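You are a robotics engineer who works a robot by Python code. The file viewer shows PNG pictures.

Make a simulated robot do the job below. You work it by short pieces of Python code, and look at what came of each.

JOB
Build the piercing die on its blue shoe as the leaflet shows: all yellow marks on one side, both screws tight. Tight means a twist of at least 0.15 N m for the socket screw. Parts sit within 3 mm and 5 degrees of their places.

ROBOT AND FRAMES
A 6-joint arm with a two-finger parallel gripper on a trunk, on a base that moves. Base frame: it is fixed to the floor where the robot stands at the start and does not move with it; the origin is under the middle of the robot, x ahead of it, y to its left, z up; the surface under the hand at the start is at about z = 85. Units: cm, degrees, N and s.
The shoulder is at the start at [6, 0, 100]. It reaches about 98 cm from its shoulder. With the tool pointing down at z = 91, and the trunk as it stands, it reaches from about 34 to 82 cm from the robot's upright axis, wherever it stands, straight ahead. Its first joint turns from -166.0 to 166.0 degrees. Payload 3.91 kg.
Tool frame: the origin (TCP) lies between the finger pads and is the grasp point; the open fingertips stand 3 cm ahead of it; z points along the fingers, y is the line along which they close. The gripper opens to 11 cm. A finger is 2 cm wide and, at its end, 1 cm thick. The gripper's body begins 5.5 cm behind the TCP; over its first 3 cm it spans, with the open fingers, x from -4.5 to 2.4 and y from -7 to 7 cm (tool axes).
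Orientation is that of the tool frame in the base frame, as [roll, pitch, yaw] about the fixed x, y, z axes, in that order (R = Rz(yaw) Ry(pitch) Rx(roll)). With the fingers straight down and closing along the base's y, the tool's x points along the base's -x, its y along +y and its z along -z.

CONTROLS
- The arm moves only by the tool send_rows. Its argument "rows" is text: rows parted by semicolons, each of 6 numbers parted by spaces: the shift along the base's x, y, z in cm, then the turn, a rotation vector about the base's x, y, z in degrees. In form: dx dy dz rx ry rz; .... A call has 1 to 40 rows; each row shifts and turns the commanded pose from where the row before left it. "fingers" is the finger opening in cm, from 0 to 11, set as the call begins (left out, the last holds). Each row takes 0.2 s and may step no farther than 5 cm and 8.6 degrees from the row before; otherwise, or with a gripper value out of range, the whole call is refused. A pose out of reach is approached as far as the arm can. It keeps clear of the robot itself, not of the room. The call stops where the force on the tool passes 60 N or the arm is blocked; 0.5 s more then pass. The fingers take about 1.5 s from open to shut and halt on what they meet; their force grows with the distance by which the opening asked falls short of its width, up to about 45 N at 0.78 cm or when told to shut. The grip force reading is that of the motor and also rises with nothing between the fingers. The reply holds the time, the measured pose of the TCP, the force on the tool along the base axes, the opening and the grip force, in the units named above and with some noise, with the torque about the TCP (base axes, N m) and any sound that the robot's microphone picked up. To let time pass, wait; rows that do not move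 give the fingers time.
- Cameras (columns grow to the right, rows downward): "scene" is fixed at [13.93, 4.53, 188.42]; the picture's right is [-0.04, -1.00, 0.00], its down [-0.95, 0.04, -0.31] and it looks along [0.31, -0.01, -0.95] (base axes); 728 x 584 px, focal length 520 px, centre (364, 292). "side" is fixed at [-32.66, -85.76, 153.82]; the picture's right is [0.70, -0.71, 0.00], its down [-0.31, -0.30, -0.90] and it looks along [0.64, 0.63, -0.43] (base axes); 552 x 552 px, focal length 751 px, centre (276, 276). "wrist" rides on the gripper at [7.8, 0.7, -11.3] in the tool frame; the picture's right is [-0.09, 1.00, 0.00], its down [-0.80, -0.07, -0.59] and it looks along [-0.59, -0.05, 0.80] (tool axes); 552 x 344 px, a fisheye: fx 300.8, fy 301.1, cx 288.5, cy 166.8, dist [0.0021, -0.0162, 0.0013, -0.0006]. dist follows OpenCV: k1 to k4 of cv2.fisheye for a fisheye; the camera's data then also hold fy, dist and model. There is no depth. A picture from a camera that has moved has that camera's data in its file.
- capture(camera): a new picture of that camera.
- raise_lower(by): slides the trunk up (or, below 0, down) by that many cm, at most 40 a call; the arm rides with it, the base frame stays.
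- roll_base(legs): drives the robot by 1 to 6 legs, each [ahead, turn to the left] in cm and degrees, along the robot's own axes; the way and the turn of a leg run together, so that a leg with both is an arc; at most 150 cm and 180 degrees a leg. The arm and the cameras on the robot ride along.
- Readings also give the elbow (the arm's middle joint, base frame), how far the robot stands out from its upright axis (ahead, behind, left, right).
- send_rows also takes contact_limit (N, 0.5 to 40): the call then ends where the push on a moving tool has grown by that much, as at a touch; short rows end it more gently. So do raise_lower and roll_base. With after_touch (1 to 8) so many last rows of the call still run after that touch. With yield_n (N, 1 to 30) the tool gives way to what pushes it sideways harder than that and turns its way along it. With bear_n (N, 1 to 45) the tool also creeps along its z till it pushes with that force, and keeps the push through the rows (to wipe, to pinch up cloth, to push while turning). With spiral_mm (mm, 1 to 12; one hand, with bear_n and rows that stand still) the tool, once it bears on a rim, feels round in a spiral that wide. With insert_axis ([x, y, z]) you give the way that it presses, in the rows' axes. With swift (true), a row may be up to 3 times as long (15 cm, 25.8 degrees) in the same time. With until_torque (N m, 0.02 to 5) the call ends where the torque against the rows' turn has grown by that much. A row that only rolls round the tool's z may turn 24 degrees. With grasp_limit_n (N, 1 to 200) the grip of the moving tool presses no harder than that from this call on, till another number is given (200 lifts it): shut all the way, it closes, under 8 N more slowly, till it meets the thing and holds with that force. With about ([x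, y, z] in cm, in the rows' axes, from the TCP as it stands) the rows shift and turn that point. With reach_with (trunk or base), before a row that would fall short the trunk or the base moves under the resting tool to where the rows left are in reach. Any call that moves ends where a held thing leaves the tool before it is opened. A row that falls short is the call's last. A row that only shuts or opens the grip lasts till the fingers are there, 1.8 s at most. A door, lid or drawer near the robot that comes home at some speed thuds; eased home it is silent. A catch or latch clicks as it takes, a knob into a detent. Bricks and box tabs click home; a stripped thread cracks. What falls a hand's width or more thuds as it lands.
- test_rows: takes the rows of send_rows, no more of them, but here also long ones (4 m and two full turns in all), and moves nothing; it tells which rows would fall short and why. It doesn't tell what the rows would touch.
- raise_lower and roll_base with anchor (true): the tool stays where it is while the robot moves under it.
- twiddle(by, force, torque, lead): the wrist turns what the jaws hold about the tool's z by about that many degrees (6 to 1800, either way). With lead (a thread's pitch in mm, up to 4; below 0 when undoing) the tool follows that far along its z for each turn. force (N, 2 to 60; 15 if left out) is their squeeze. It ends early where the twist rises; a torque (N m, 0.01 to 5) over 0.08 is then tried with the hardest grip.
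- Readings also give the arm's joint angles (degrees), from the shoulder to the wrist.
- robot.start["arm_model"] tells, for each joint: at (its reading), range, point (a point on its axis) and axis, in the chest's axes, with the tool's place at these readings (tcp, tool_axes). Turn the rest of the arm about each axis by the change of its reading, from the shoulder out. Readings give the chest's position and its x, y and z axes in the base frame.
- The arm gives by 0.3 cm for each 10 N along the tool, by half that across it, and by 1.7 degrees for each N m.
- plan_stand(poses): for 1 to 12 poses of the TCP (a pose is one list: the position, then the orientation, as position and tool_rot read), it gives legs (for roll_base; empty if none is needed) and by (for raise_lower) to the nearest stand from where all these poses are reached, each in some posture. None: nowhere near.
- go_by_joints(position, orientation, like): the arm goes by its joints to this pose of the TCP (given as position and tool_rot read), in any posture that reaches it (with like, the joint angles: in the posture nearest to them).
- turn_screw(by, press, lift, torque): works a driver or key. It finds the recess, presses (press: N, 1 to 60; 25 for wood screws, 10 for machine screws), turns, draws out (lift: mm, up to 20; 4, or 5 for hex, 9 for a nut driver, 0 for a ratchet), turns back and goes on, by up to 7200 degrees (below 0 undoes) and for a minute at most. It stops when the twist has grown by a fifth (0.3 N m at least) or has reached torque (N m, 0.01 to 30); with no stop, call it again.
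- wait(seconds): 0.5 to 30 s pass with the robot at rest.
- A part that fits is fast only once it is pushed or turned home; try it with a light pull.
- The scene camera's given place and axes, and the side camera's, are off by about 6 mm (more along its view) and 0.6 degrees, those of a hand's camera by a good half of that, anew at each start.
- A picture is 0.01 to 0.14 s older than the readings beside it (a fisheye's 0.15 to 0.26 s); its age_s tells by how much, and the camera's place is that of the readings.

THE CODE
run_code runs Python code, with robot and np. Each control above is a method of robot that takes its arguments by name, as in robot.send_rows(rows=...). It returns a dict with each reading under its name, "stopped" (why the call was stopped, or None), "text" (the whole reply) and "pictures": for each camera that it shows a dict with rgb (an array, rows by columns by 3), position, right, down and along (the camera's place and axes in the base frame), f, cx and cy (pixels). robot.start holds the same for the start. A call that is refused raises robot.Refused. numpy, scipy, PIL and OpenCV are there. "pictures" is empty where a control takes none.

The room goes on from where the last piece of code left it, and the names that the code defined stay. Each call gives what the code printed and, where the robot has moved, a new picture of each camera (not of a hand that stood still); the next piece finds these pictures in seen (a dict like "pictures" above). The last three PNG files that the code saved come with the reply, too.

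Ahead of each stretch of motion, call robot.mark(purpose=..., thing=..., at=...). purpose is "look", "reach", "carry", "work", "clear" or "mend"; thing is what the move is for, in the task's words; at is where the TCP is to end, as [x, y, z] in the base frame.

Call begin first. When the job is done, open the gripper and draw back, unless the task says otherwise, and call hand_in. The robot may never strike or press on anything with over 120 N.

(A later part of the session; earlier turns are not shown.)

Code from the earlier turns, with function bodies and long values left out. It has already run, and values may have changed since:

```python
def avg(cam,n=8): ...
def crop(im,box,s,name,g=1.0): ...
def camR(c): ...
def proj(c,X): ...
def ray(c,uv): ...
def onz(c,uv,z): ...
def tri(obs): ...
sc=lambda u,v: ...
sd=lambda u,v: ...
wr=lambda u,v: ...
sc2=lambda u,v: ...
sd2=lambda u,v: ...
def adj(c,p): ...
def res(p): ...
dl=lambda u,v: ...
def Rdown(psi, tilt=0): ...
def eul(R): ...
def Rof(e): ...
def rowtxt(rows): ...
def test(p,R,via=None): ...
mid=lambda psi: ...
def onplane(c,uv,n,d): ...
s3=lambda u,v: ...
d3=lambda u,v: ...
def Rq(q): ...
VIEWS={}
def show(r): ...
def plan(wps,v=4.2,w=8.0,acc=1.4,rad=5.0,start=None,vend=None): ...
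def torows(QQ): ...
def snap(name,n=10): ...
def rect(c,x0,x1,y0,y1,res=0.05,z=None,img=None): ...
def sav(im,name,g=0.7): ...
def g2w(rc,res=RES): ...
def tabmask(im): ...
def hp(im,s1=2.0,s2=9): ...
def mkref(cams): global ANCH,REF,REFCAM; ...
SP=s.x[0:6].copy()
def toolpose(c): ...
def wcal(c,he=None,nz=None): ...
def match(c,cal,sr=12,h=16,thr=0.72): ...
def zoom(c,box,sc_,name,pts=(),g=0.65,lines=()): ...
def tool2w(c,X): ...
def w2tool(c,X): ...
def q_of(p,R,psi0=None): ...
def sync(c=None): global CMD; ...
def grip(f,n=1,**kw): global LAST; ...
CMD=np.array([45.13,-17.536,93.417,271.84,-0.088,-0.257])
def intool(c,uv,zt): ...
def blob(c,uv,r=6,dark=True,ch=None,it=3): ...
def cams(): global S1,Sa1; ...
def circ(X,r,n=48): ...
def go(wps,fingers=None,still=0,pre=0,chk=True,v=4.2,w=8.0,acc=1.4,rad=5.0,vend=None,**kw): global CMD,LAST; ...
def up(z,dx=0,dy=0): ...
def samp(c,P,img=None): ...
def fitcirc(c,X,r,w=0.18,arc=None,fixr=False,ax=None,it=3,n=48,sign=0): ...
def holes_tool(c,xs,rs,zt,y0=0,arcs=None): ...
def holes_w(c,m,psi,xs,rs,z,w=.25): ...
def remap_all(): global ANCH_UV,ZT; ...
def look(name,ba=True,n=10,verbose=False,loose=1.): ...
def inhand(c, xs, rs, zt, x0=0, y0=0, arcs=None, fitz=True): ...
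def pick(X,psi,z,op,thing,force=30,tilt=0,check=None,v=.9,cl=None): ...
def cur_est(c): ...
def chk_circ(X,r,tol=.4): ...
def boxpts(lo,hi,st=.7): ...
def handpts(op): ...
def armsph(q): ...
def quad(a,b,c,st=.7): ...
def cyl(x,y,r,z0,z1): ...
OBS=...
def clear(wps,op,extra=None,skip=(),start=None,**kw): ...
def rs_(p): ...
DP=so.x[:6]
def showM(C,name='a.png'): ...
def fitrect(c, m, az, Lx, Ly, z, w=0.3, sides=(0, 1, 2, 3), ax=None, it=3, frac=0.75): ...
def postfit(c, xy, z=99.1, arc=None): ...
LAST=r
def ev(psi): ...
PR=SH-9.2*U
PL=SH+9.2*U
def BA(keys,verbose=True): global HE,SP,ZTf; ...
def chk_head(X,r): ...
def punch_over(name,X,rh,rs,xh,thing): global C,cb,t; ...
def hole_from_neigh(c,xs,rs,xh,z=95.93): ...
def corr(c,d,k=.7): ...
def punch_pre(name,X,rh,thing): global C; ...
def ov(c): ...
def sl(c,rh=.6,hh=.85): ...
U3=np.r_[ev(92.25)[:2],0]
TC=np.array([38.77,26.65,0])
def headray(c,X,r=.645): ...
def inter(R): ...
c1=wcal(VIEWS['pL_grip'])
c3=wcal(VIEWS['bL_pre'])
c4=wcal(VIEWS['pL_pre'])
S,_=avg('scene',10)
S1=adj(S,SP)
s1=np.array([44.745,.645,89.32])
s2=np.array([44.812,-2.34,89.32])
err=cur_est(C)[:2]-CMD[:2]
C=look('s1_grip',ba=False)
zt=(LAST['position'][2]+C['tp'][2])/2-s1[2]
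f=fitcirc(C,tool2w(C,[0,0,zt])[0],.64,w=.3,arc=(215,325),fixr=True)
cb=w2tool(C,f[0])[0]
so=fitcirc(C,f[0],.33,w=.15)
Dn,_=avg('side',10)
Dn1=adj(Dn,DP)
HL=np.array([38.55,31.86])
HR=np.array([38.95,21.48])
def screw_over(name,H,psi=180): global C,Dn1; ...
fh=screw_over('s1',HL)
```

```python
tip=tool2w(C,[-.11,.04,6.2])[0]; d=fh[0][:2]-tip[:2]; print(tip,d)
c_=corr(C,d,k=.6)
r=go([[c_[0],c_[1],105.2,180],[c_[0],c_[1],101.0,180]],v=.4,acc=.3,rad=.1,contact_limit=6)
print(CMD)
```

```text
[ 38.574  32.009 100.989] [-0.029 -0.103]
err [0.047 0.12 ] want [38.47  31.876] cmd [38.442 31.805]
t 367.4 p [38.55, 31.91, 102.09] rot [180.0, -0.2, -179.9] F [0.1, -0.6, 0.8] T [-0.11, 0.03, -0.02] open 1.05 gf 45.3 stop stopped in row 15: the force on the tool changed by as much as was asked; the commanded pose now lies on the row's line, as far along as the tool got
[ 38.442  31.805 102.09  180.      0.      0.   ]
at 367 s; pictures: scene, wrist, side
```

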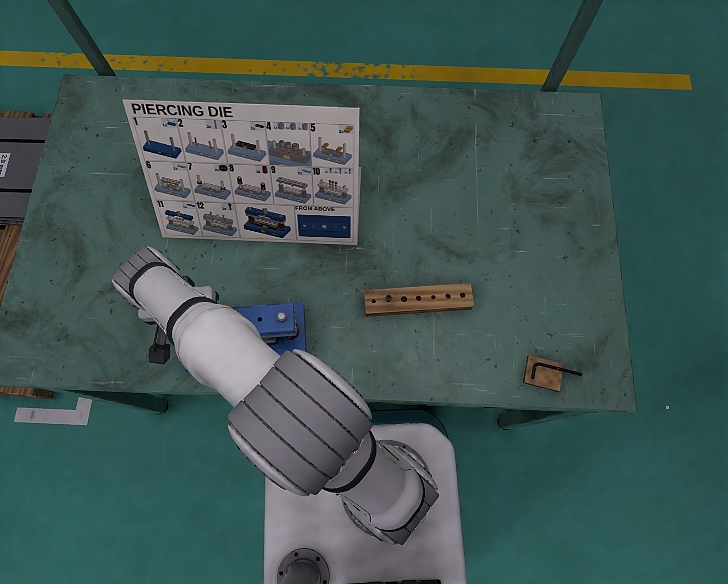

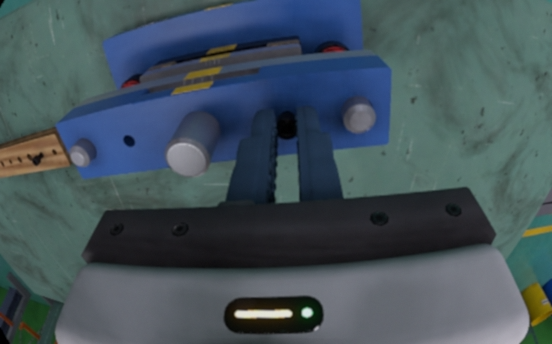

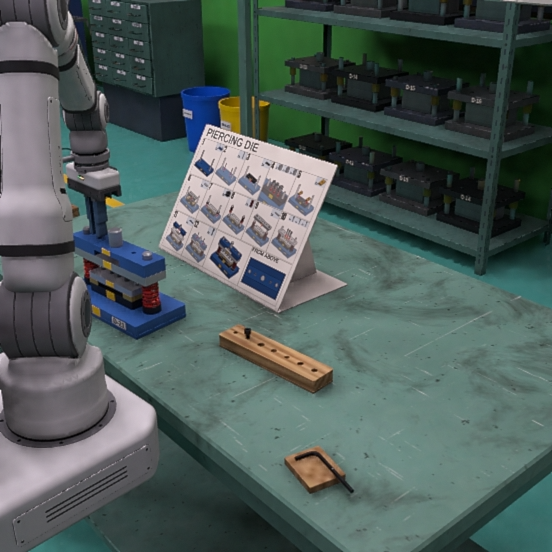

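```python
C=look('s1_in',ba=False)
Dn,_=avg('side',10); Dn0=adj(Dn,DP)
robot.mark(purpose='work',thing='socket screw',at=[HL[0],HL[1],101.6])
r=robot.twiddle(by=720,force=20,torque=.25,lead=1.0); LAST=r; print(r['text'])
```

```text
s1_in n 43 nz None 
 pose [ 38.61   31.935 102.161 179.933  -0.07    0.032] cmd [ 38.442  31.805 102.09  180.      0.      0.   ]
clock: 410.9
position: [38.61, 31.82, 101.84]
tool_rot: [-180.0, -0.1, 179.6]
contact_force: [-0.4, -0.5, -1.0]
mean force: [0.35, 0.01, 0.29]
ft_torque: [-0.01, -0.04, -0.01]
opening: 1.86
gripper_force: 0.1
joint angles: [-47.3, 12.7, 0.0, 117.1, 0.0, 50.2, 47.8]
elbow: [18.04, 9.35, 143.06]
trunk travel left (down, up): [-47.5, 13.5]
robot x, y, heading: [3.51, 0.14, 0.1]
stands out: [41.2, 26.0, 37.8, 26.3]
chest position: [3.31, -0.03, 105.05]
chest axes: [[1.0, 0.0, -0.0001], [0.0, 1.0, -0.0001], [0.0001, 0.0001, 1.0]]
stops so far: 1
fingers rolled: 720.0
strokes: 6
at 411 s; pictures: scene, wrist, side
```

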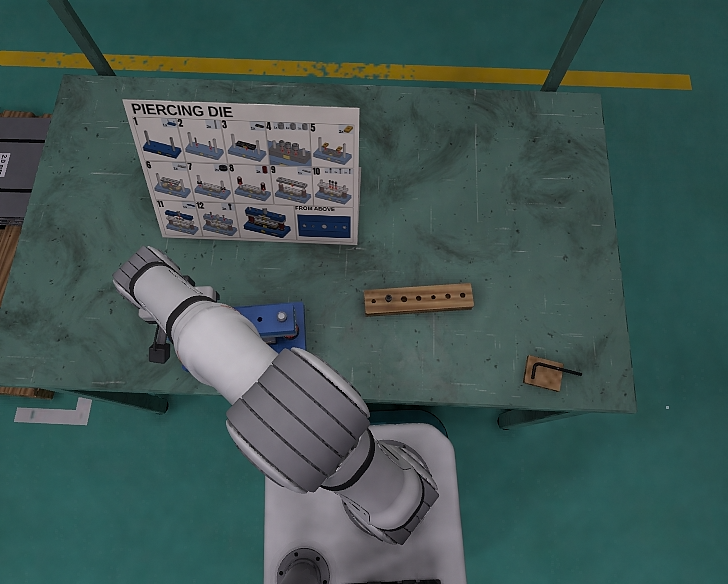

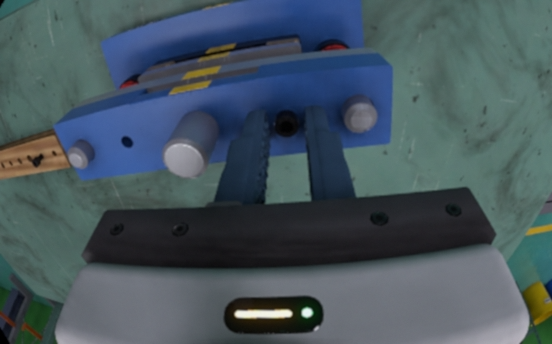

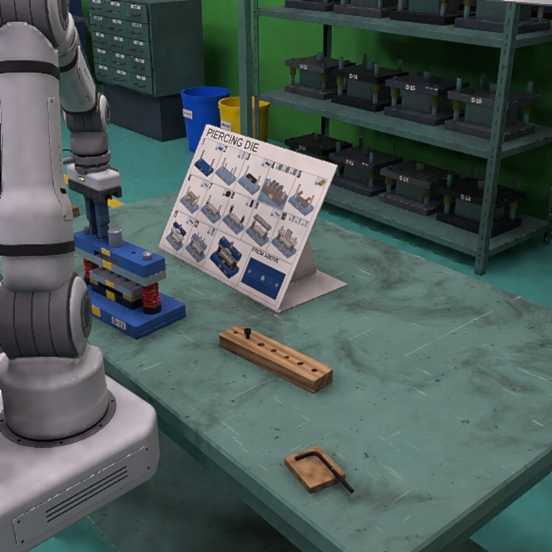

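```python
CMD[2]-=.2
C0=C; C=look('s1_t1',ba=False)
def headz(c,H,z0,r=.62):
    # right screw hole / shoe features fix the frame; the head's far edge gives its height on the hole's axis
    f=fitcirc(c,np.r_[H,z0],r,w=.25,arc=(-65,65),fixr=True); o=c['position']; k=(H[0]-o[0])/(f[0][0]-o[0]); return o+(f[0]-o)*k,f
H1=np.array([38.545,31.89])
for c,z0,nm in((C0,99.6,'a.png'),(C,99.4,'b.png')):
    hr=fitcirc(c,np.r_[HR,98.37],.43,w=.25); pl=fitcirc(c,np.r_[PL[:2],99.3],.88,w=.25,arc=(-80,80),fixr=True)
    X,f=headz(c,H1,z0); print('head',X,f[2],'right hole',hr[0],'post',pl[0])
    zoom(c,(255,95,320,150),14,nm,lines=[proj(c,circ(X,.62)),proj(c,circ(np.r_[X[:2],98.37],.62))],g=.45)
Dn,_=avg('side',10); Dn1=adj(Dn,DP); zoom(Dn1,(75,200,130,255),16,'c.png',pts=[proj(Dn1,np.r_[H1,z])[0] for z in(98.37,99.4)],g=.7)
```

```text
s1_t1 n 43 nz None 
 pose [ 38.591  31.831 101.886 179.485  -0.037   0.094] cmd [ 38.442  31.805 101.89  180.      0.      0.   ]
head [38.545 31.964 99.976] 0.004431091541746092 right hole [39.11  21.564 98.37 ] post [38.616 35.918 99.3  ]
head [38.545 31.835 99.404] 0.002465429821997049 right hole [38.925 21.462 98.37 ] post [38.433 35.808 99.3  ]
at 411 s; pictures: a.png, b.png, c.png
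```

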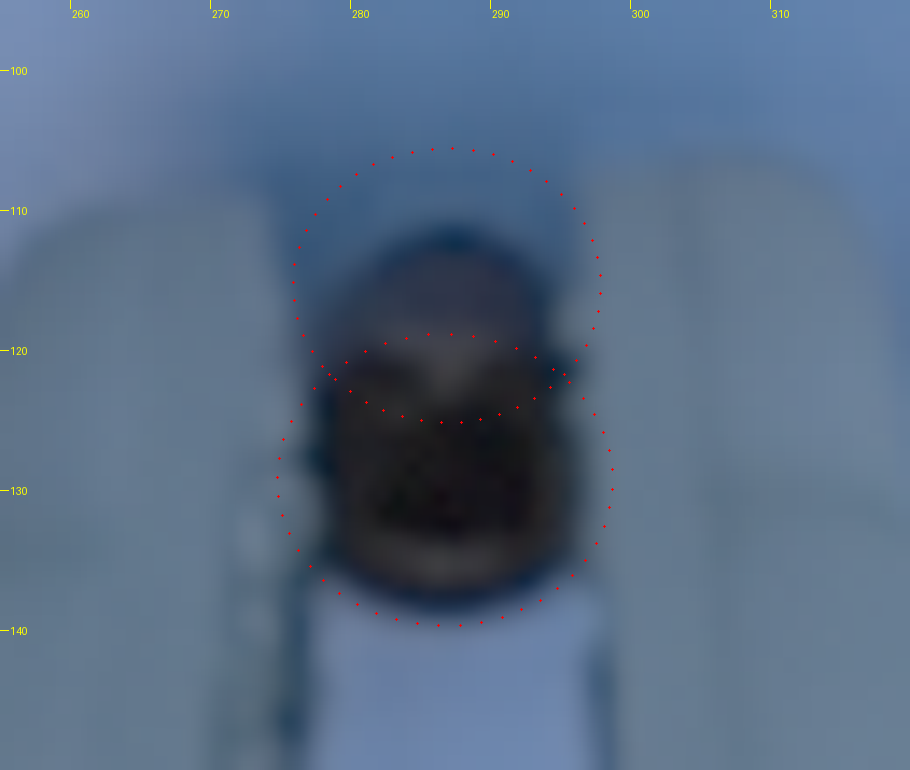

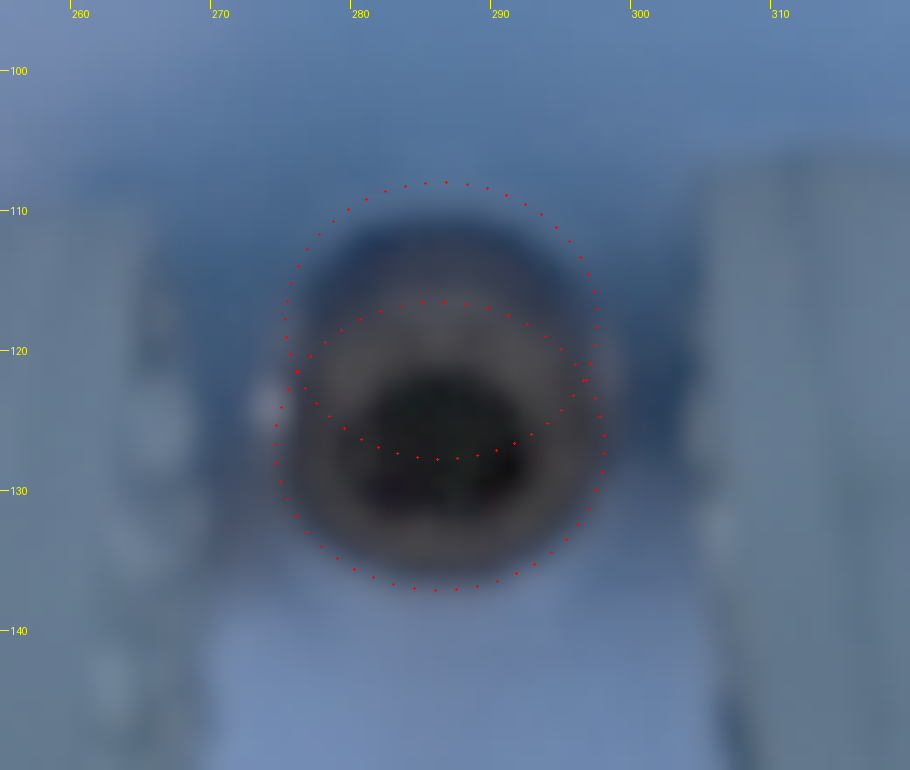

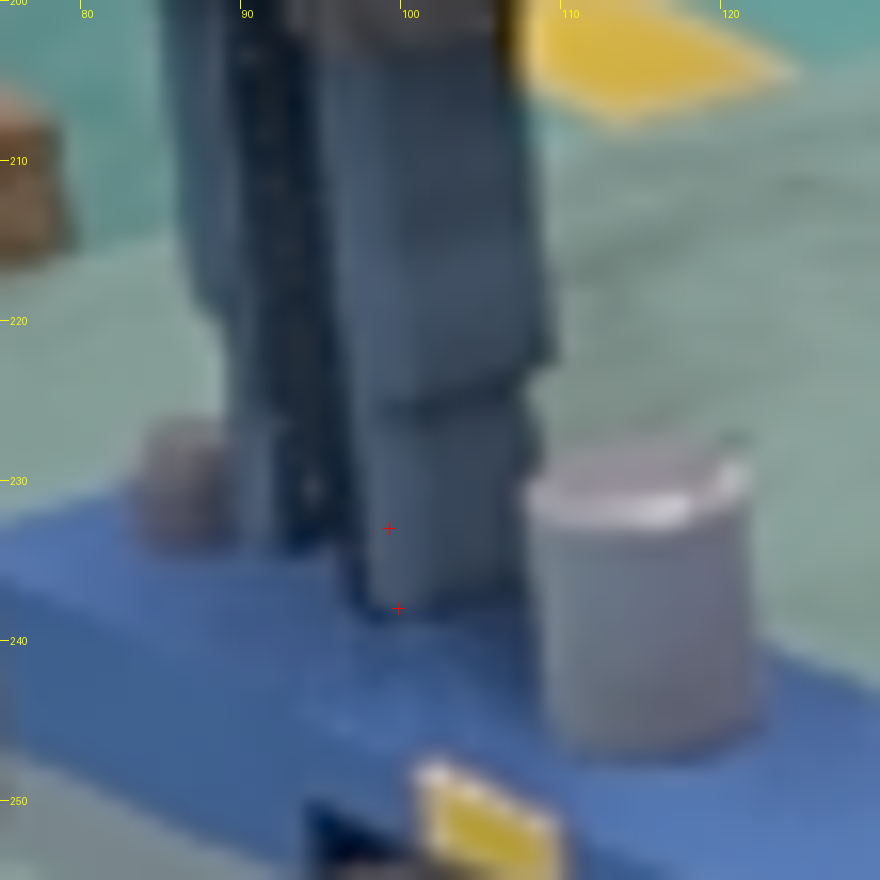

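```python
r=robot.twiddle(by=1440,force=20,torque=.3,lead=1.0); LAST=r; print(r['text']); print([k for k in r if k!='pictures'])
```

```text
clock: 473.8
position: [38.57, 31.9, 101.68]
tool_rot: [179.8, -0.1, 105.4]
contact_force: [0.2, 0.1, -0.1]
mean force: [-0.13, -0.24, 0.39]
ft_torque: [-0.01, 0.01, 0.03]
opening: 1.84
gripper_force: 0.1
joint angles: [-47.3, 12.8, 0.0, 117.5, 0.0, 49.6, 122.0]
elbow: [17.74, 9.2, 143.23]
trunk travel left (down, up): [-47.5, 13.5]
robot x, y, heading: [3.51, 0.14, 0.1]
stands out: [41.3, 26.0, 42.0, 26.3]
chest position: [3.31, -0.03, 105.05]
chest axes: [[1.0, 0.0, -0.0001], [0.0, 1.0, -0.0001], [0.0001, 0.0001, 1.0]]
stops so far: 1
fingers rolled: 973.0
strokes: 8
stopped: the twist at the wrist rose to the torque asked for
['stopped', 'text', 'clock', 'position', 'tool_rot', 'contact_force', 'mean force', 'ft_torque', 'opening', 'gripper_force', 'joint angles', 'elbow', 'trunk travel left (down, up)', 'robot x, y, heading', 'stands out', 'chest position', 'chest axes', 'stops so far', 'fingers rolled', 'strokes']
at 474 s; pictures: scene, wrist, side
```

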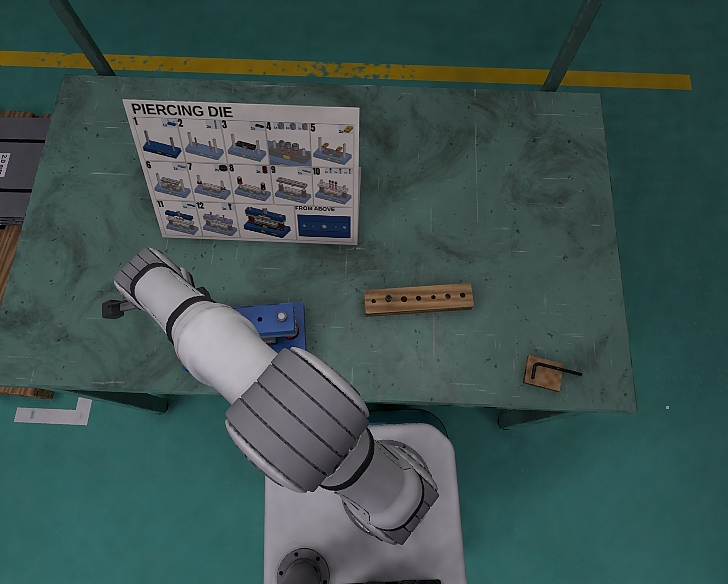

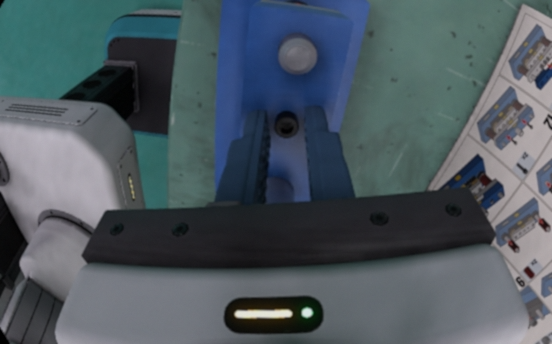

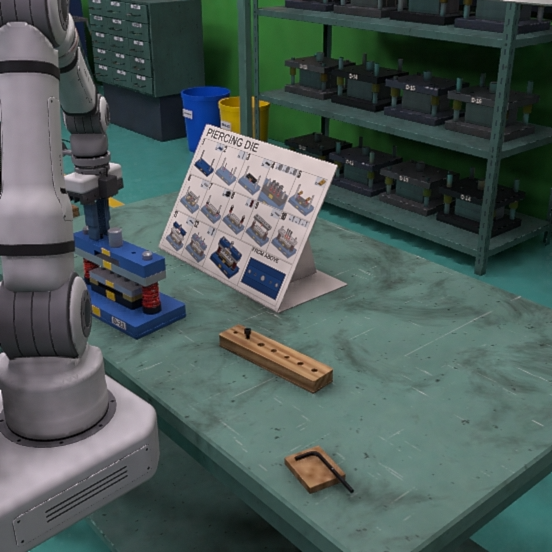

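```python
CMD[2]=101.62; CMD[3]=105.6
C=look('s1_t2',ba=False)
pl=fitcirc(C,np.r_[PL[:2],99.3],.88,w=.25,arc=(190,350),fixr=True); print('post',pl)
f=fitcirc(C,np.r_[H1,99.1],.62,w=.25,arc=(220,350),fixr=True); o=C['position']; k=(H1[1]-o[1])/(f[0][1]-o[1]); X=o+(f[0]-o)*k; print('head',X,f)
zoom(C,(255,95,320,150),14,'a.png',lines=[proj(C,circ(X,.62)),proj(C,circ(np.r_[X[:2],98.37],.62))],g=.45)
Dn,_=avg('side',10); Dn1=adj(Dn,DP); zoom(Dn1,(75,200,130,255),16,'b.png',pts=[proj(Dn1,np.r_[H1,z])[0] for z in(98.37,99.1)],g=.7)
S,_=avg('scene',10); S1=adj(S,SP); print(fitcirc(S1,np.r_[HR,98.37],.44,w=.3))
```

```text
s1_t2 n 18 nz None 
 pose [ 38.649  31.846 101.614 105.404  -0.106  -0.094] cmd [ 38.442  31.805 101.62  105.6     0.      0.   ]
post (array([38.49 , 35.774, 99.3  ]), 0.88, np.float64(0.00663110855125036))
head [38.66  31.89  99.252] (array([38.674, 31.807, 99.1  ]), 0.62, np.float64(0.007481281789656516))
(array([38.927, 21.494, 98.37 ]), np.float64(0.4121716728500545), np.float64(0.014594246850488447))
at 474 s; pictures: a.png, b.png
```

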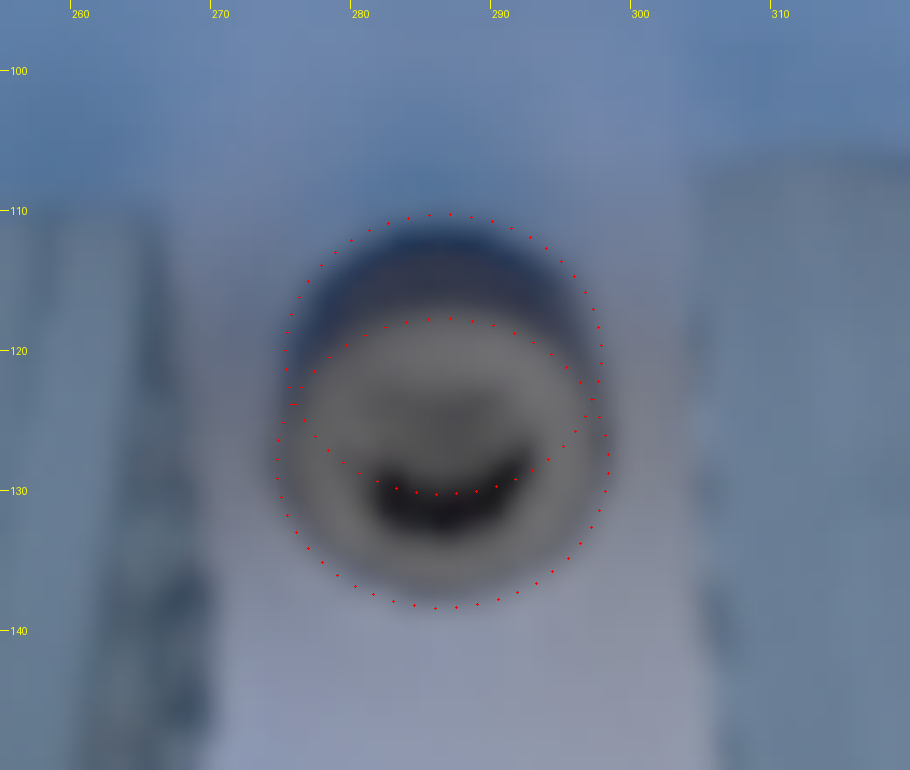

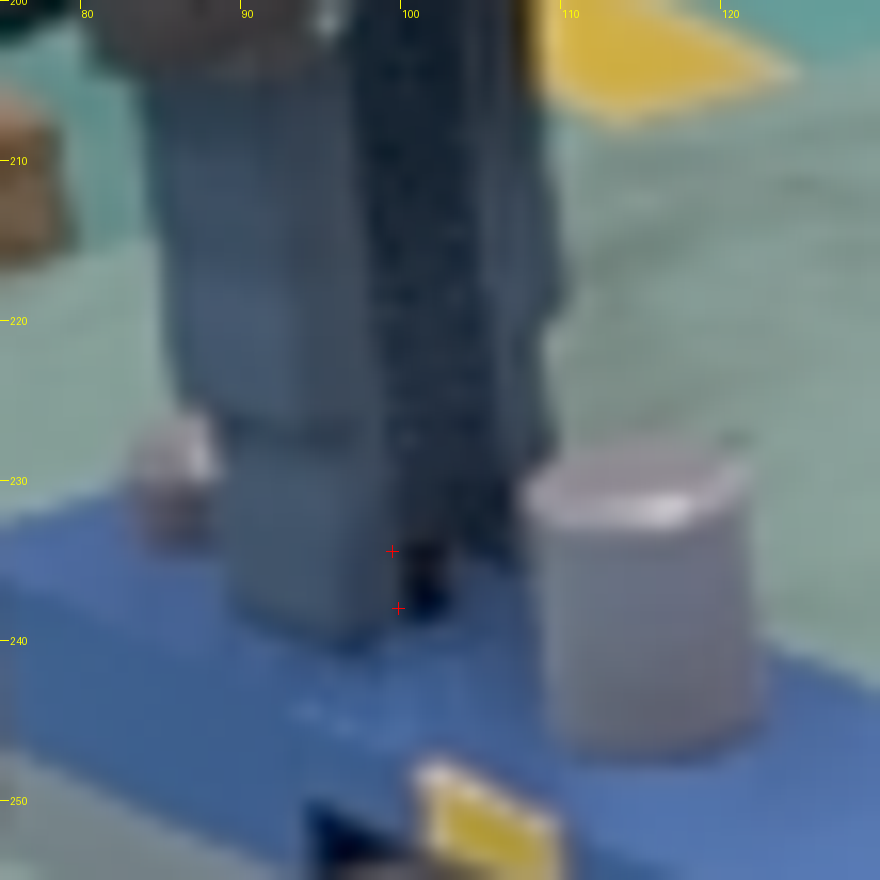

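```python
W=[up(109),[s2[0],s2[1]+3,105,92],[s2[0],s2[1],95.4,92]]; RD=[4,4]
clear(W,3.2,rad=RD)
robot.mark(purpose='reach',thing='socket screw',at=[s2[0],s2[1],91.75])
go(W,rad=RD,vend=.5,still=3,fingers=3.2)
C=look('s2_pre'); f=fitcirc(C,s2,.62,w=.25,arc=(165,375)); print(f)
zoom(C,(250,70,325,150),9,'a.png',lines=[proj(C,circ(f[0],f[1]))],g=.5)
Dn,_=avg('side',14); Dn1=adj(Dn,DP); zoom(Dn1,(80,215,160,275),13,'b.png',g=.7,pts=[proj(Dn1,np.r_[H1,z])[0] for z in(98.37,99.1)])
```

```text
{'postR': '4.7 hand at 0.48', 'postL': '2.1 hand at 0.02', 'rack': '3.6 hand at 0.98', 'dowels': '2.7 hand at 0.00', 'top2': '0.3 hand at 0.00', 'shank2': '2.8 hand at 0.15'} D 37.3..48.5 rows 15 minz 92.4
t 477.9 p [45.03, -2.42, 95.4] rot [179.8, -0.1, 91.6] F [0.3, 0.3, 0.1] T [-0.01, -0.01, -0.04] open 3.23 gf 0.1 stop None
scene [ 0.11  -0.671  0.171  0.01  -0.137 -0.063] zt 85.023 HE [-0.134  0.102 -0.081  0.026 -0.041  0.022]
s2_pre n 29 nz [-0.014  0.014 -0.097  0.016 -0.006 -0.013] 
 pose [44.99  -2.368 95.334 91.713 -0.212 -0.203] cmd [44.812 -2.34  95.4   92.     0.     0.   ]
(array([44.827, -2.372, 89.32 ]), np.float64(0.6233861405450692), np.float64(0.006135328291977153))
at 478 s; pictures: scene, wrist, side, a.png, b.png
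```

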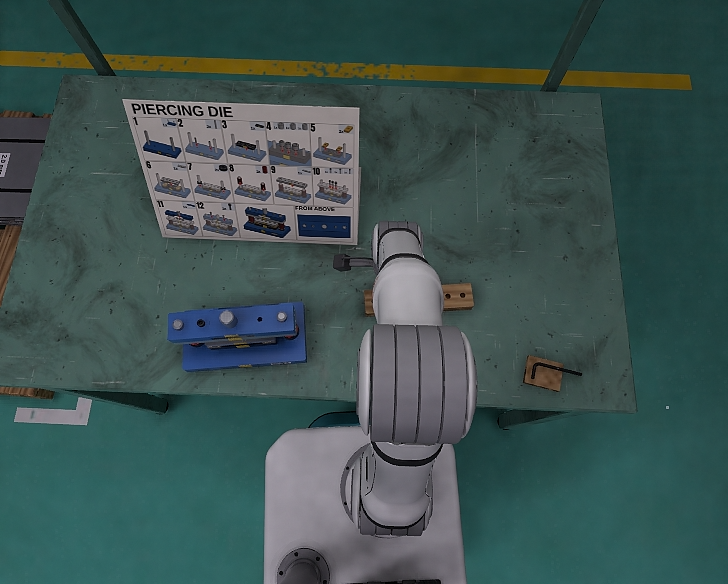

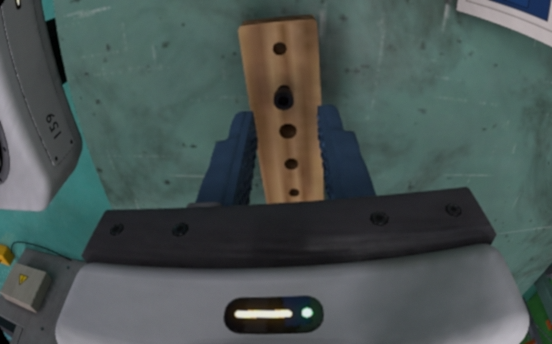

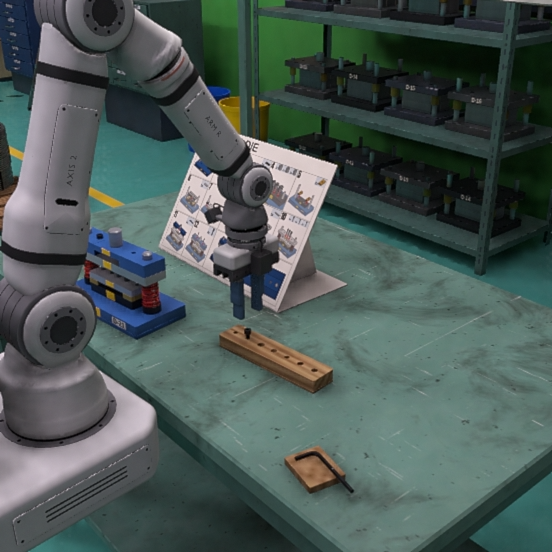

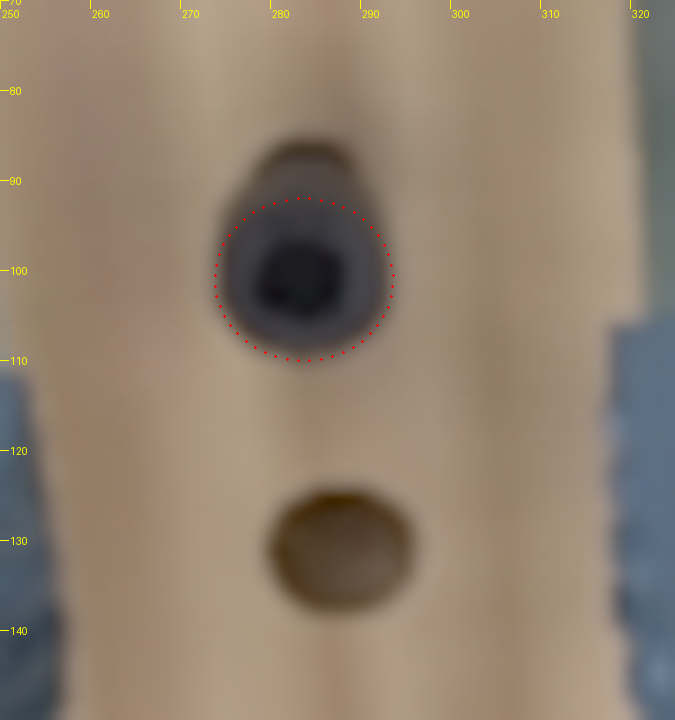

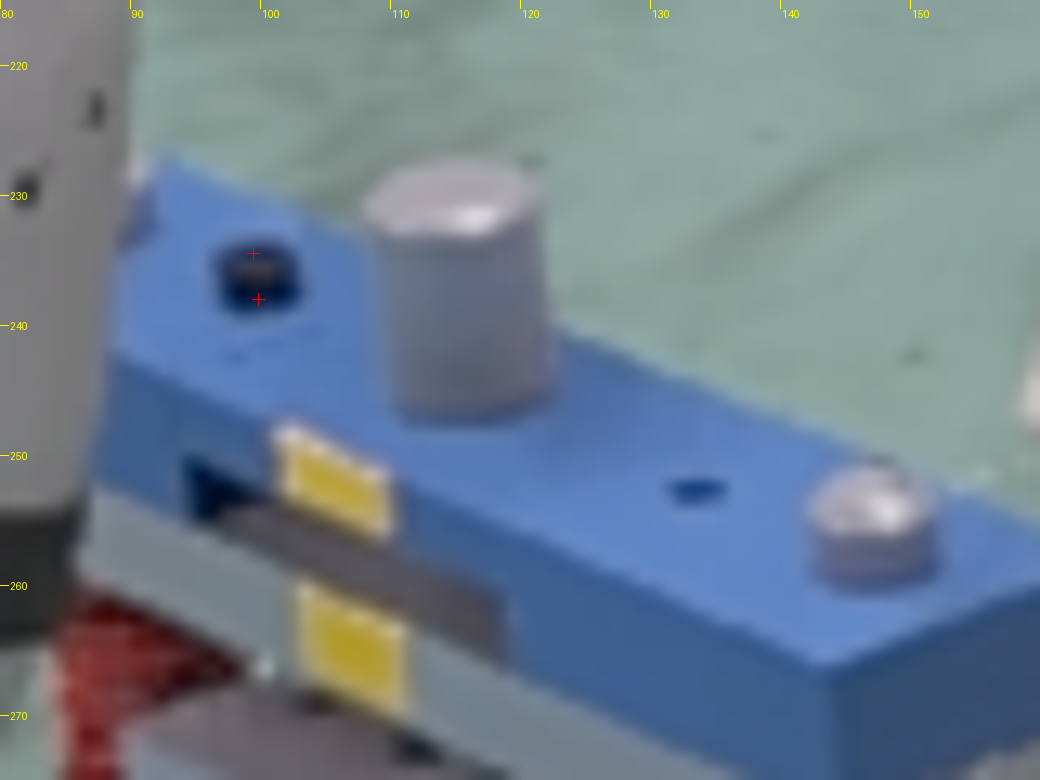

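```python
CMD[0]+=.13; CMD[3]-=.15
s2=np.r_[f[0][:2],89.32]
err=cur_est(C)[:2]-CMD[:2]; print(err)
r=pick(s2[:2]-.55*err-[0,.03],92,91.78,3.2,'socket screw',200,check=chk_head(s2,.63),cl=8,v=.5)
assert .9<r['opening']<1.3
C=look('s2_grip',ba=False); zt=(LAST['position'][2]+C['tp'][2])/2-s2[2]
f=fitcirc(C,tool2w(C,[0,0,zt])[0],.63,w=.3,arc=(215,325),fixr=True); cb=w2tool(C,f[0])[0]; print(f,cb)
OBS['scr']=np.vstack([circ(np.r_[H1,z],.62) for z in(98.4,99.1)])
fh=screw_over('s2',HR)
```

```text
[ 0.064 -0.049]
t 480.2 p [44.86, -2.4, 91.95] rot [179.9, -0.1, 92.1] F [0.4, 0.7, -0.4] T [0.0, -0.01, -0.02] open 3.23 gf 0.0 stop None
check [44.873 -2.291 89.32 ] 0.6212716649182379 0.00450540018009471
t 481.0 p [44.87, -2.39, 91.93] rot [179.9, -0.1, 92.1] F [0.0, -0.4, 0.0] T [-0.02, 0.03, -0.03] open 1.04 gf 44.8 stop None
s2_grip n 28 nz None 
 pose [44.933 -2.35  91.784 92.14  -0.175 -0.206] cmd [44.792 -2.375 91.78  92.     0.     0.   ]
(array([44.966, -2.365, 89.247]), 0.63, np.float64(0.006114823782818983)) [-0.024  0.023  2.537]
{'postR': '3.4 hand at 0.98', 'dowels': '4.2 hand at 0.98', 'top2': '1.7 hand at 0.98', 'shank2': '3.4 hand at 0.98'} D 36.4..45.0 rows 17 minz 84.9
t 485.7 p [38.87, 21.52, 106.94] rot [179.7, 0.1, 180.0] F [0.4, -1.0, 0.0] T [0.0, -0.03, -0.03] open 1.04 gf 45.1 stop None
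scene [ 0.127 -0.684  0.18   0.016 -0.128 -0.06 ] zt 85.023 HE [-0.134  0.102 -0.082  0.028 -0.038  0.021]
s2_over n 75 nz [-0.034  0.003 -0.044 -0.034  0.035 -0.04 ] 
 pose [ 38.916  21.566 106.973 179.909   0.043  -0.272] cmd [ 38.926  21.48  107.    180.      0.      0.   ]
hole (array([38.931, 21.54 , 98.37 ]), np.float64(0.41588398099946533), np.float64(0.0049619714393612435)) in tool [[-0.009 -0.067  8.603]]
at 486 s; pictures: scene, wrist, side, a.png, b.png
```

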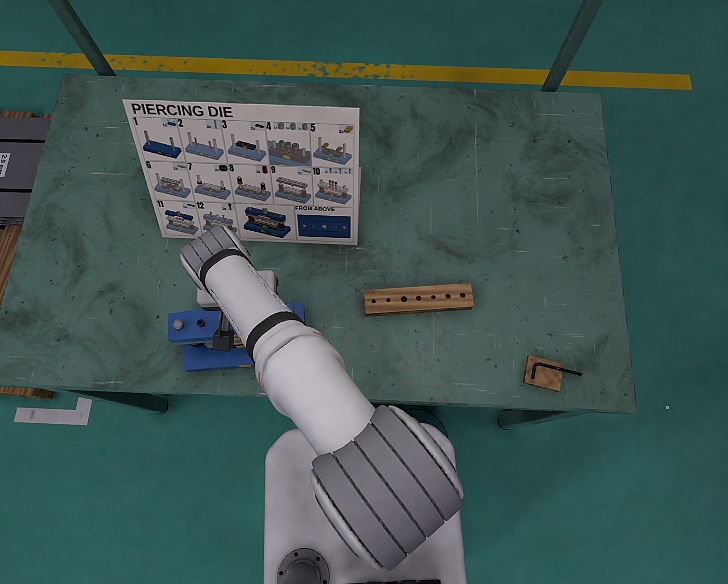

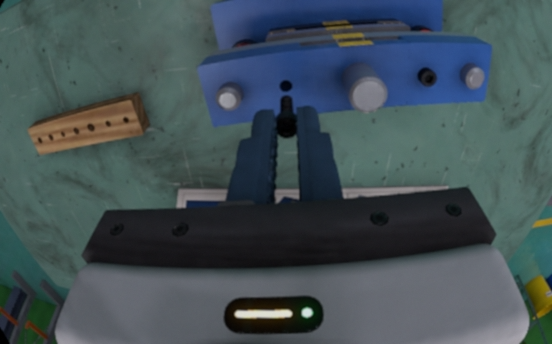

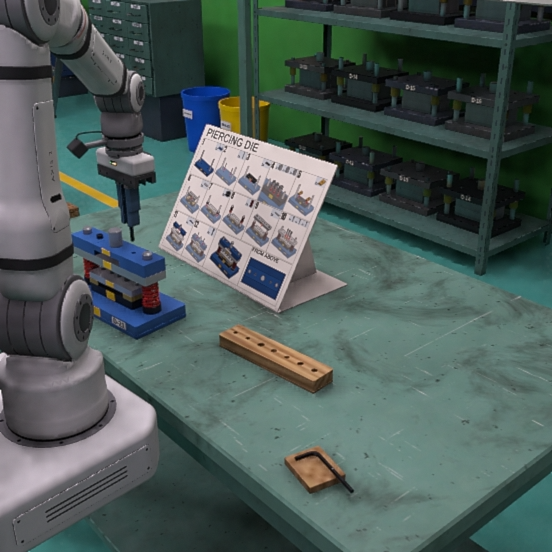

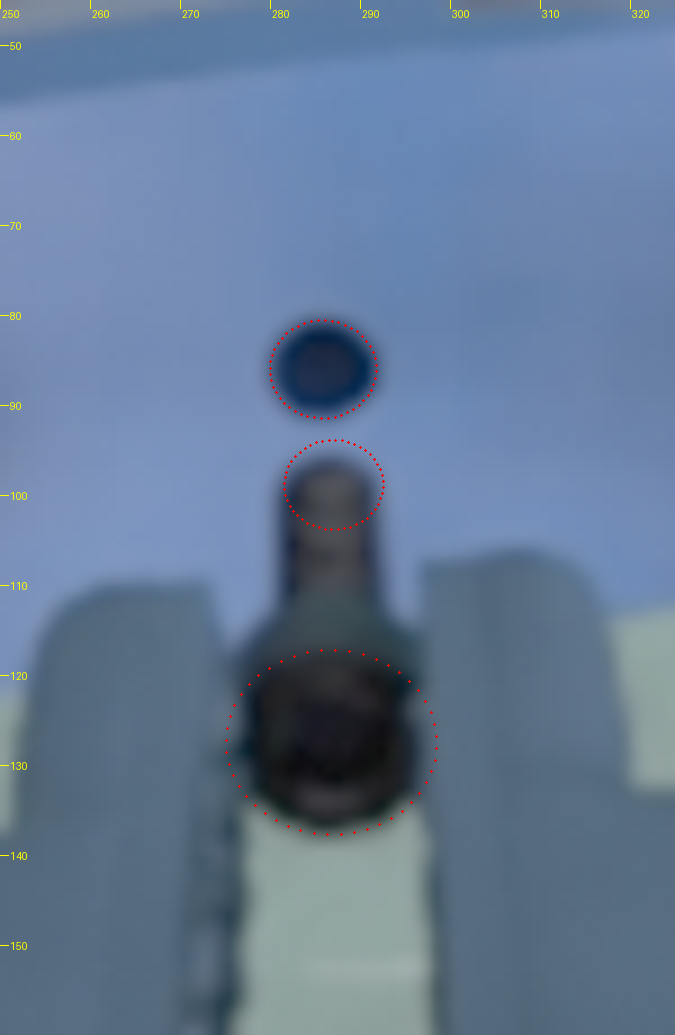

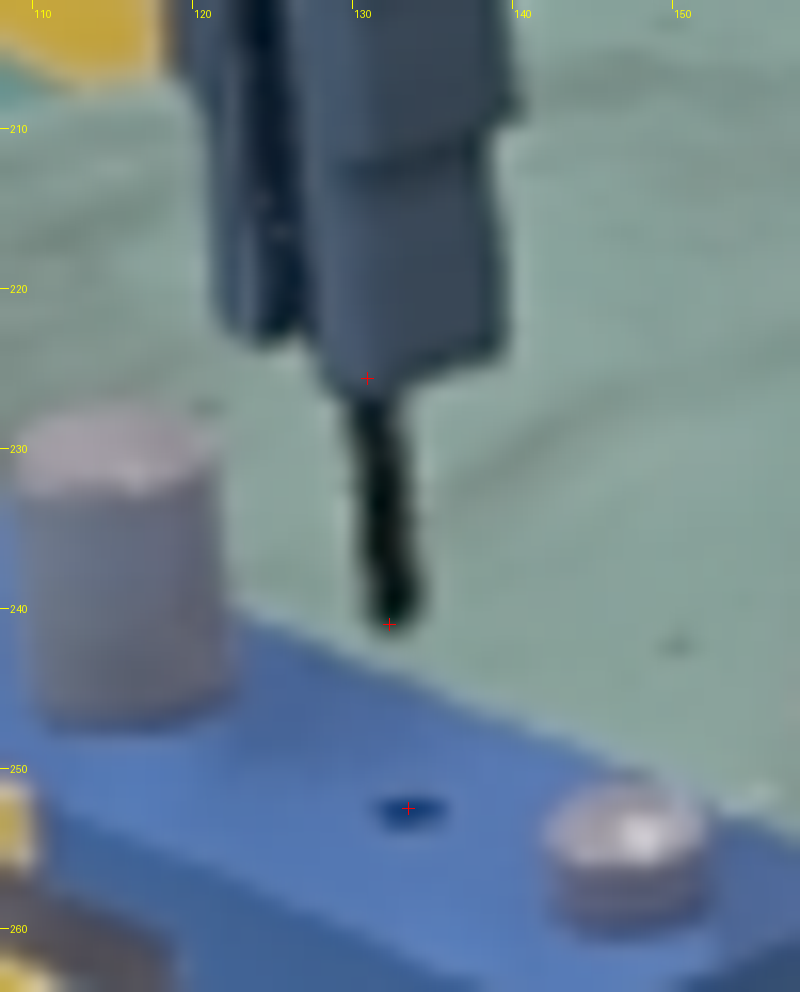

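```python
tip=tool2w(C,[-.04,-.015,6.25])[0]; d=fh[0][:2]-tip[:2]; print(tip,d)
c_=corr(C,d,k=.6)
r=go([[c_[0],c_[1],105.2,180],[c_[0],c_[1],101.0,180]],v=.4,acc=.3,rad=.1,contact_limit=6)
print(CMD)
```

```text
[ 38.961  21.581 100.723] [-0.029 -0.041]
err [-0.028  0.068] want [38.868 21.507] cmd [38.885 21.466]
t 489.3 p [38.91, 21.45, 102.25] rot [179.8, 0.0, 180.0] F [-0.7, -2.8, 2.0] T [-0.04, 0.0, -0.03] open 1.04 gf 45.0 stop stopped in row 15: the force on the tool changed by as much as was asked; the commanded pose now lies on the row's line, as far along as the tool got
[ 38.885  21.466 102.249 180.      0.      0.   ]
at 489 s; pictures: scene, wrist, side
```

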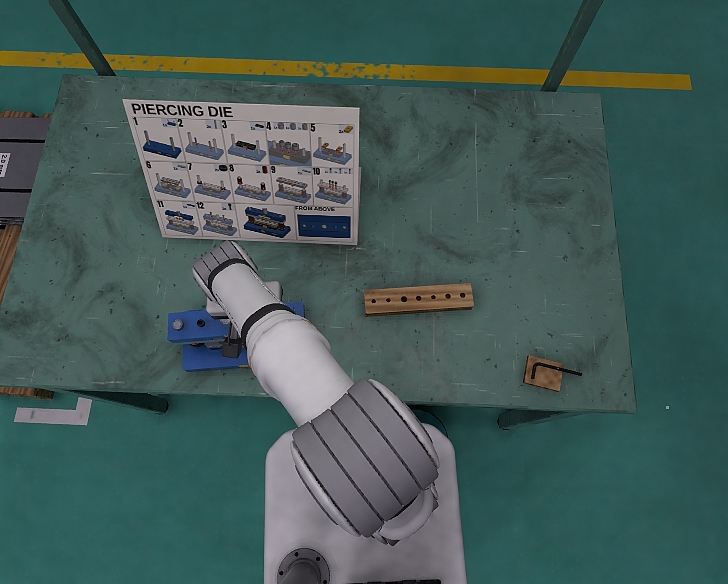

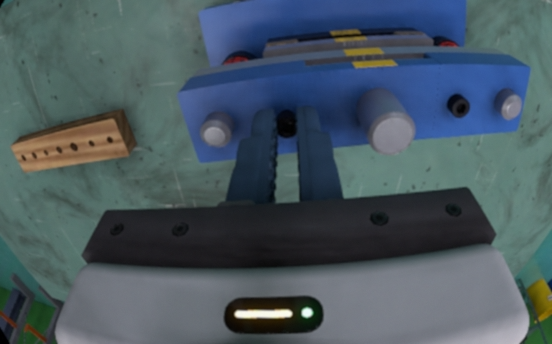

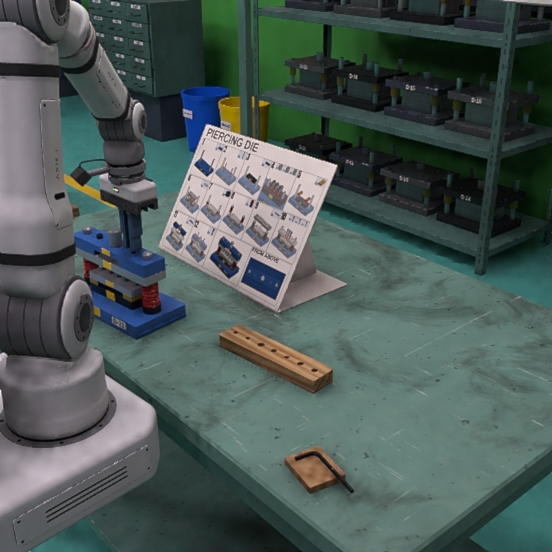

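```python
H2=np.array([38.935,21.51])
def headmeas(name,z0):
    c=look(name,ba=False)
    pr=fitcirc(c,np.r_[PR[:2],99.3],.88,w=.25,arc=(-80,80),fixr=True); s=fitcirc(c,np.r_[H1,99.1],.62,w=.25,arc=(-30,100),fixr=True)
    off=pr[0][:2]-PR[:2]
    X,f=headz(c,H2+off,z0); print('head',X,f[2],'post off',off,'screw1',s[0]); return c,X
C0,X0=headmeas('s2_in',99.6)
robot.mark(purpose='work',thing='socket screw',at=[H2[0],H2[1],101.7])
r=robot.twiddle(by=720,force=20,torque=.3,lead=1.0); LAST=r; print(r['text'])
CMD[2]-=.2
C,X=headmeas('s2_t1',99.4)
zoom(C,(255,95,320,150),14,'a.png',lines=[proj(C,circ(X,.62)),proj(C,circ(np.r_[X[:2],98.37],.62))],g=.45)
```

```text
s2_in n 48 nz None 
 pose [ 38.881  21.451 102.126 180.008  -0.018  -0.099] cmd [ 38.885  21.466 102.249 180.      0.      0.   ]
head [38.785 21.493 99.825] 0.010251938282587372 post off [-0.15   0.136] screw1 [38.523 31.815 99.1  ]
clock: 533.1
position: [38.93, 21.34, 101.99]
tool_rot: [179.9, 0.2, 179.0]
contact_force: [0.5, -0.4, 0.9]
mean force: [-0.18, -0.06, -0.41]
ft_torque: [0.01, 0.02, -0.02]
opening: 1.89
gripper_force: 0.0
joint angles: [-35.7, 4.0, 0.0, 128.2, 0.1, 47.3, 36.7]
elbow: [14.34, 3.99, 144.45]
trunk travel left (down, up): [-47.5, 13.5]
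robot x, y, heading: [3.51, 0.14, 0.1]
stands out: [41.6, 26.0, 27.1, 26.3]
chest position: [3.31, -0.03, 105.05]
chest axes: [[1.0, 0.0, 0.0], [0.0, 1.0, 0.0], [0.0, 0.0, 1.0]]
stops so far: 1
fingers rolled: 720.0
strokes: 6
s2_t1 n 46 nz None 
 pose [ 38.971  21.433 102.02  179.041   0.242  -0.279] cmd [ 38.885  21.466 102.049 180.      0.      0.   ]
head [38.833 21.473 99.548] 0.003649701832435144 post off [-0.102  0.114] screw1 [38.573 31.878 99.1  ]
at 533 s; pictures: scene, wrist, side, a.png
```

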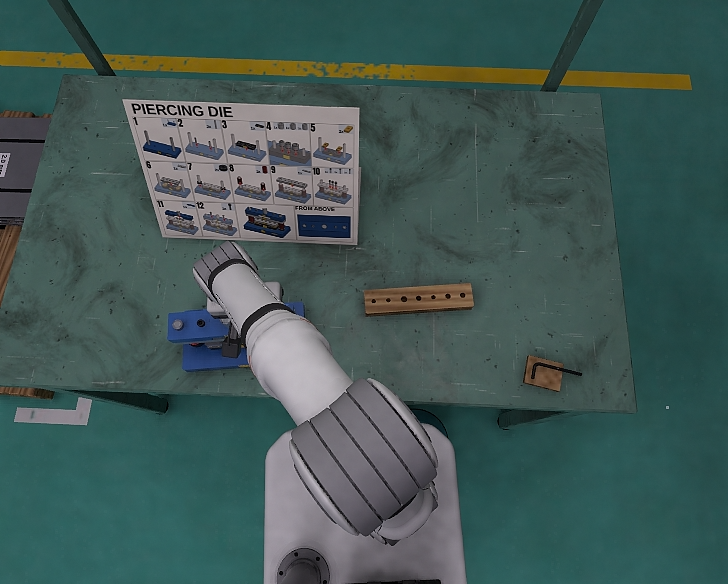

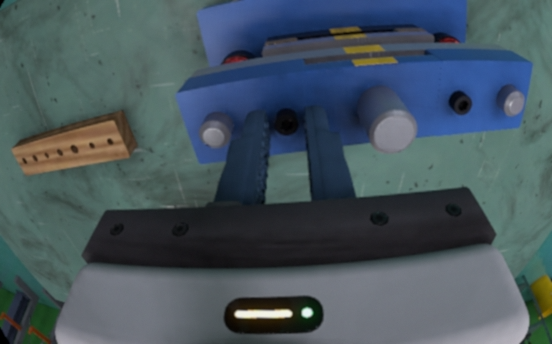

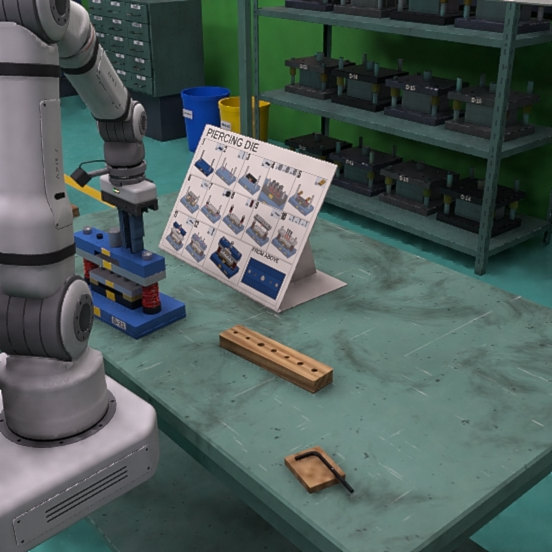

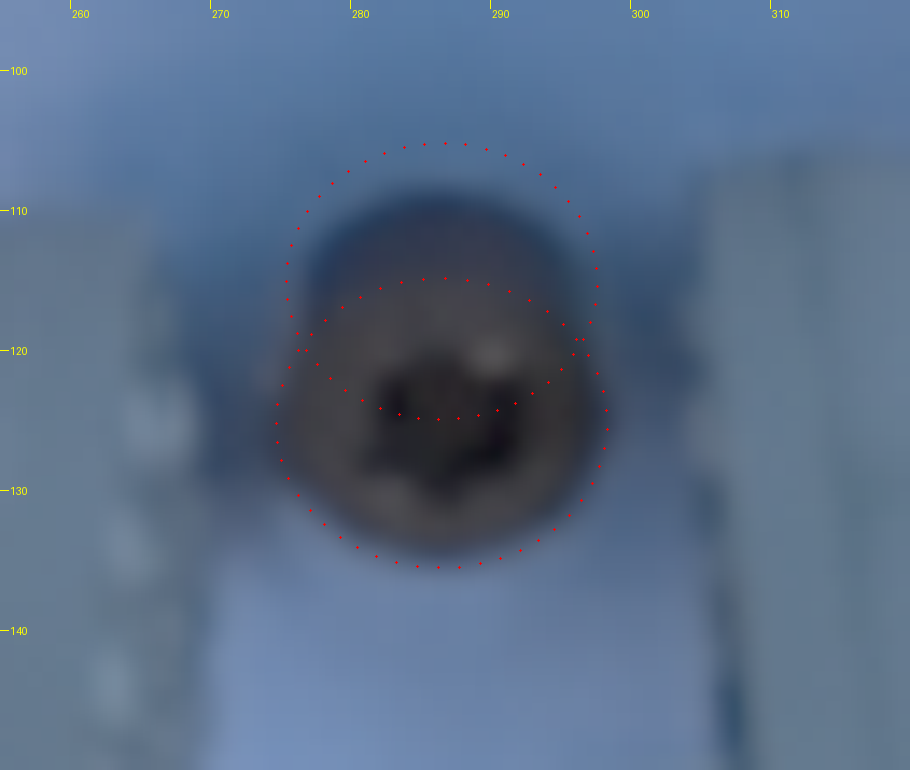

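```python
r=robot.twiddle(by=1440,force=20,torque=.3,lead=1.0); LAST=r; print(r['text'])
```

```text
clock: 602.7
position: [38.99, 21.46, 101.56]
tool_rot: [180.0, 0.1, 68.6]
contact_force: [-0.2, -0.4, -0.4]
mean force: [-0.01, -0.04, 0.13]
ft_torque: [0.03, 0.01, 0.01]
opening: 1.92
gripper_force: 0.1
joint angles: [-36.0, 4.5, 0.0, 128.3, -0.2, 47.2, 147.4]
elbow: [14.69, 3.99, 144.82]
trunk travel left (down, up): [-47.5, 13.5]
robot x, y, heading: [3.51, 0.14, 0.1]
stands out: [41.8, 26.0, 31.2, 26.3]
chest position: [3.31, -0.03, 105.05]
chest axes: [[1.0, 0.0, 0.0], [0.0, 1.0, 0.0], [0.0, 0.0, 1.0]]
stops so far: 1
fingers rolled: 1190.0
strokes: 8
at 603 s; pictures: scene, wrist, side
```

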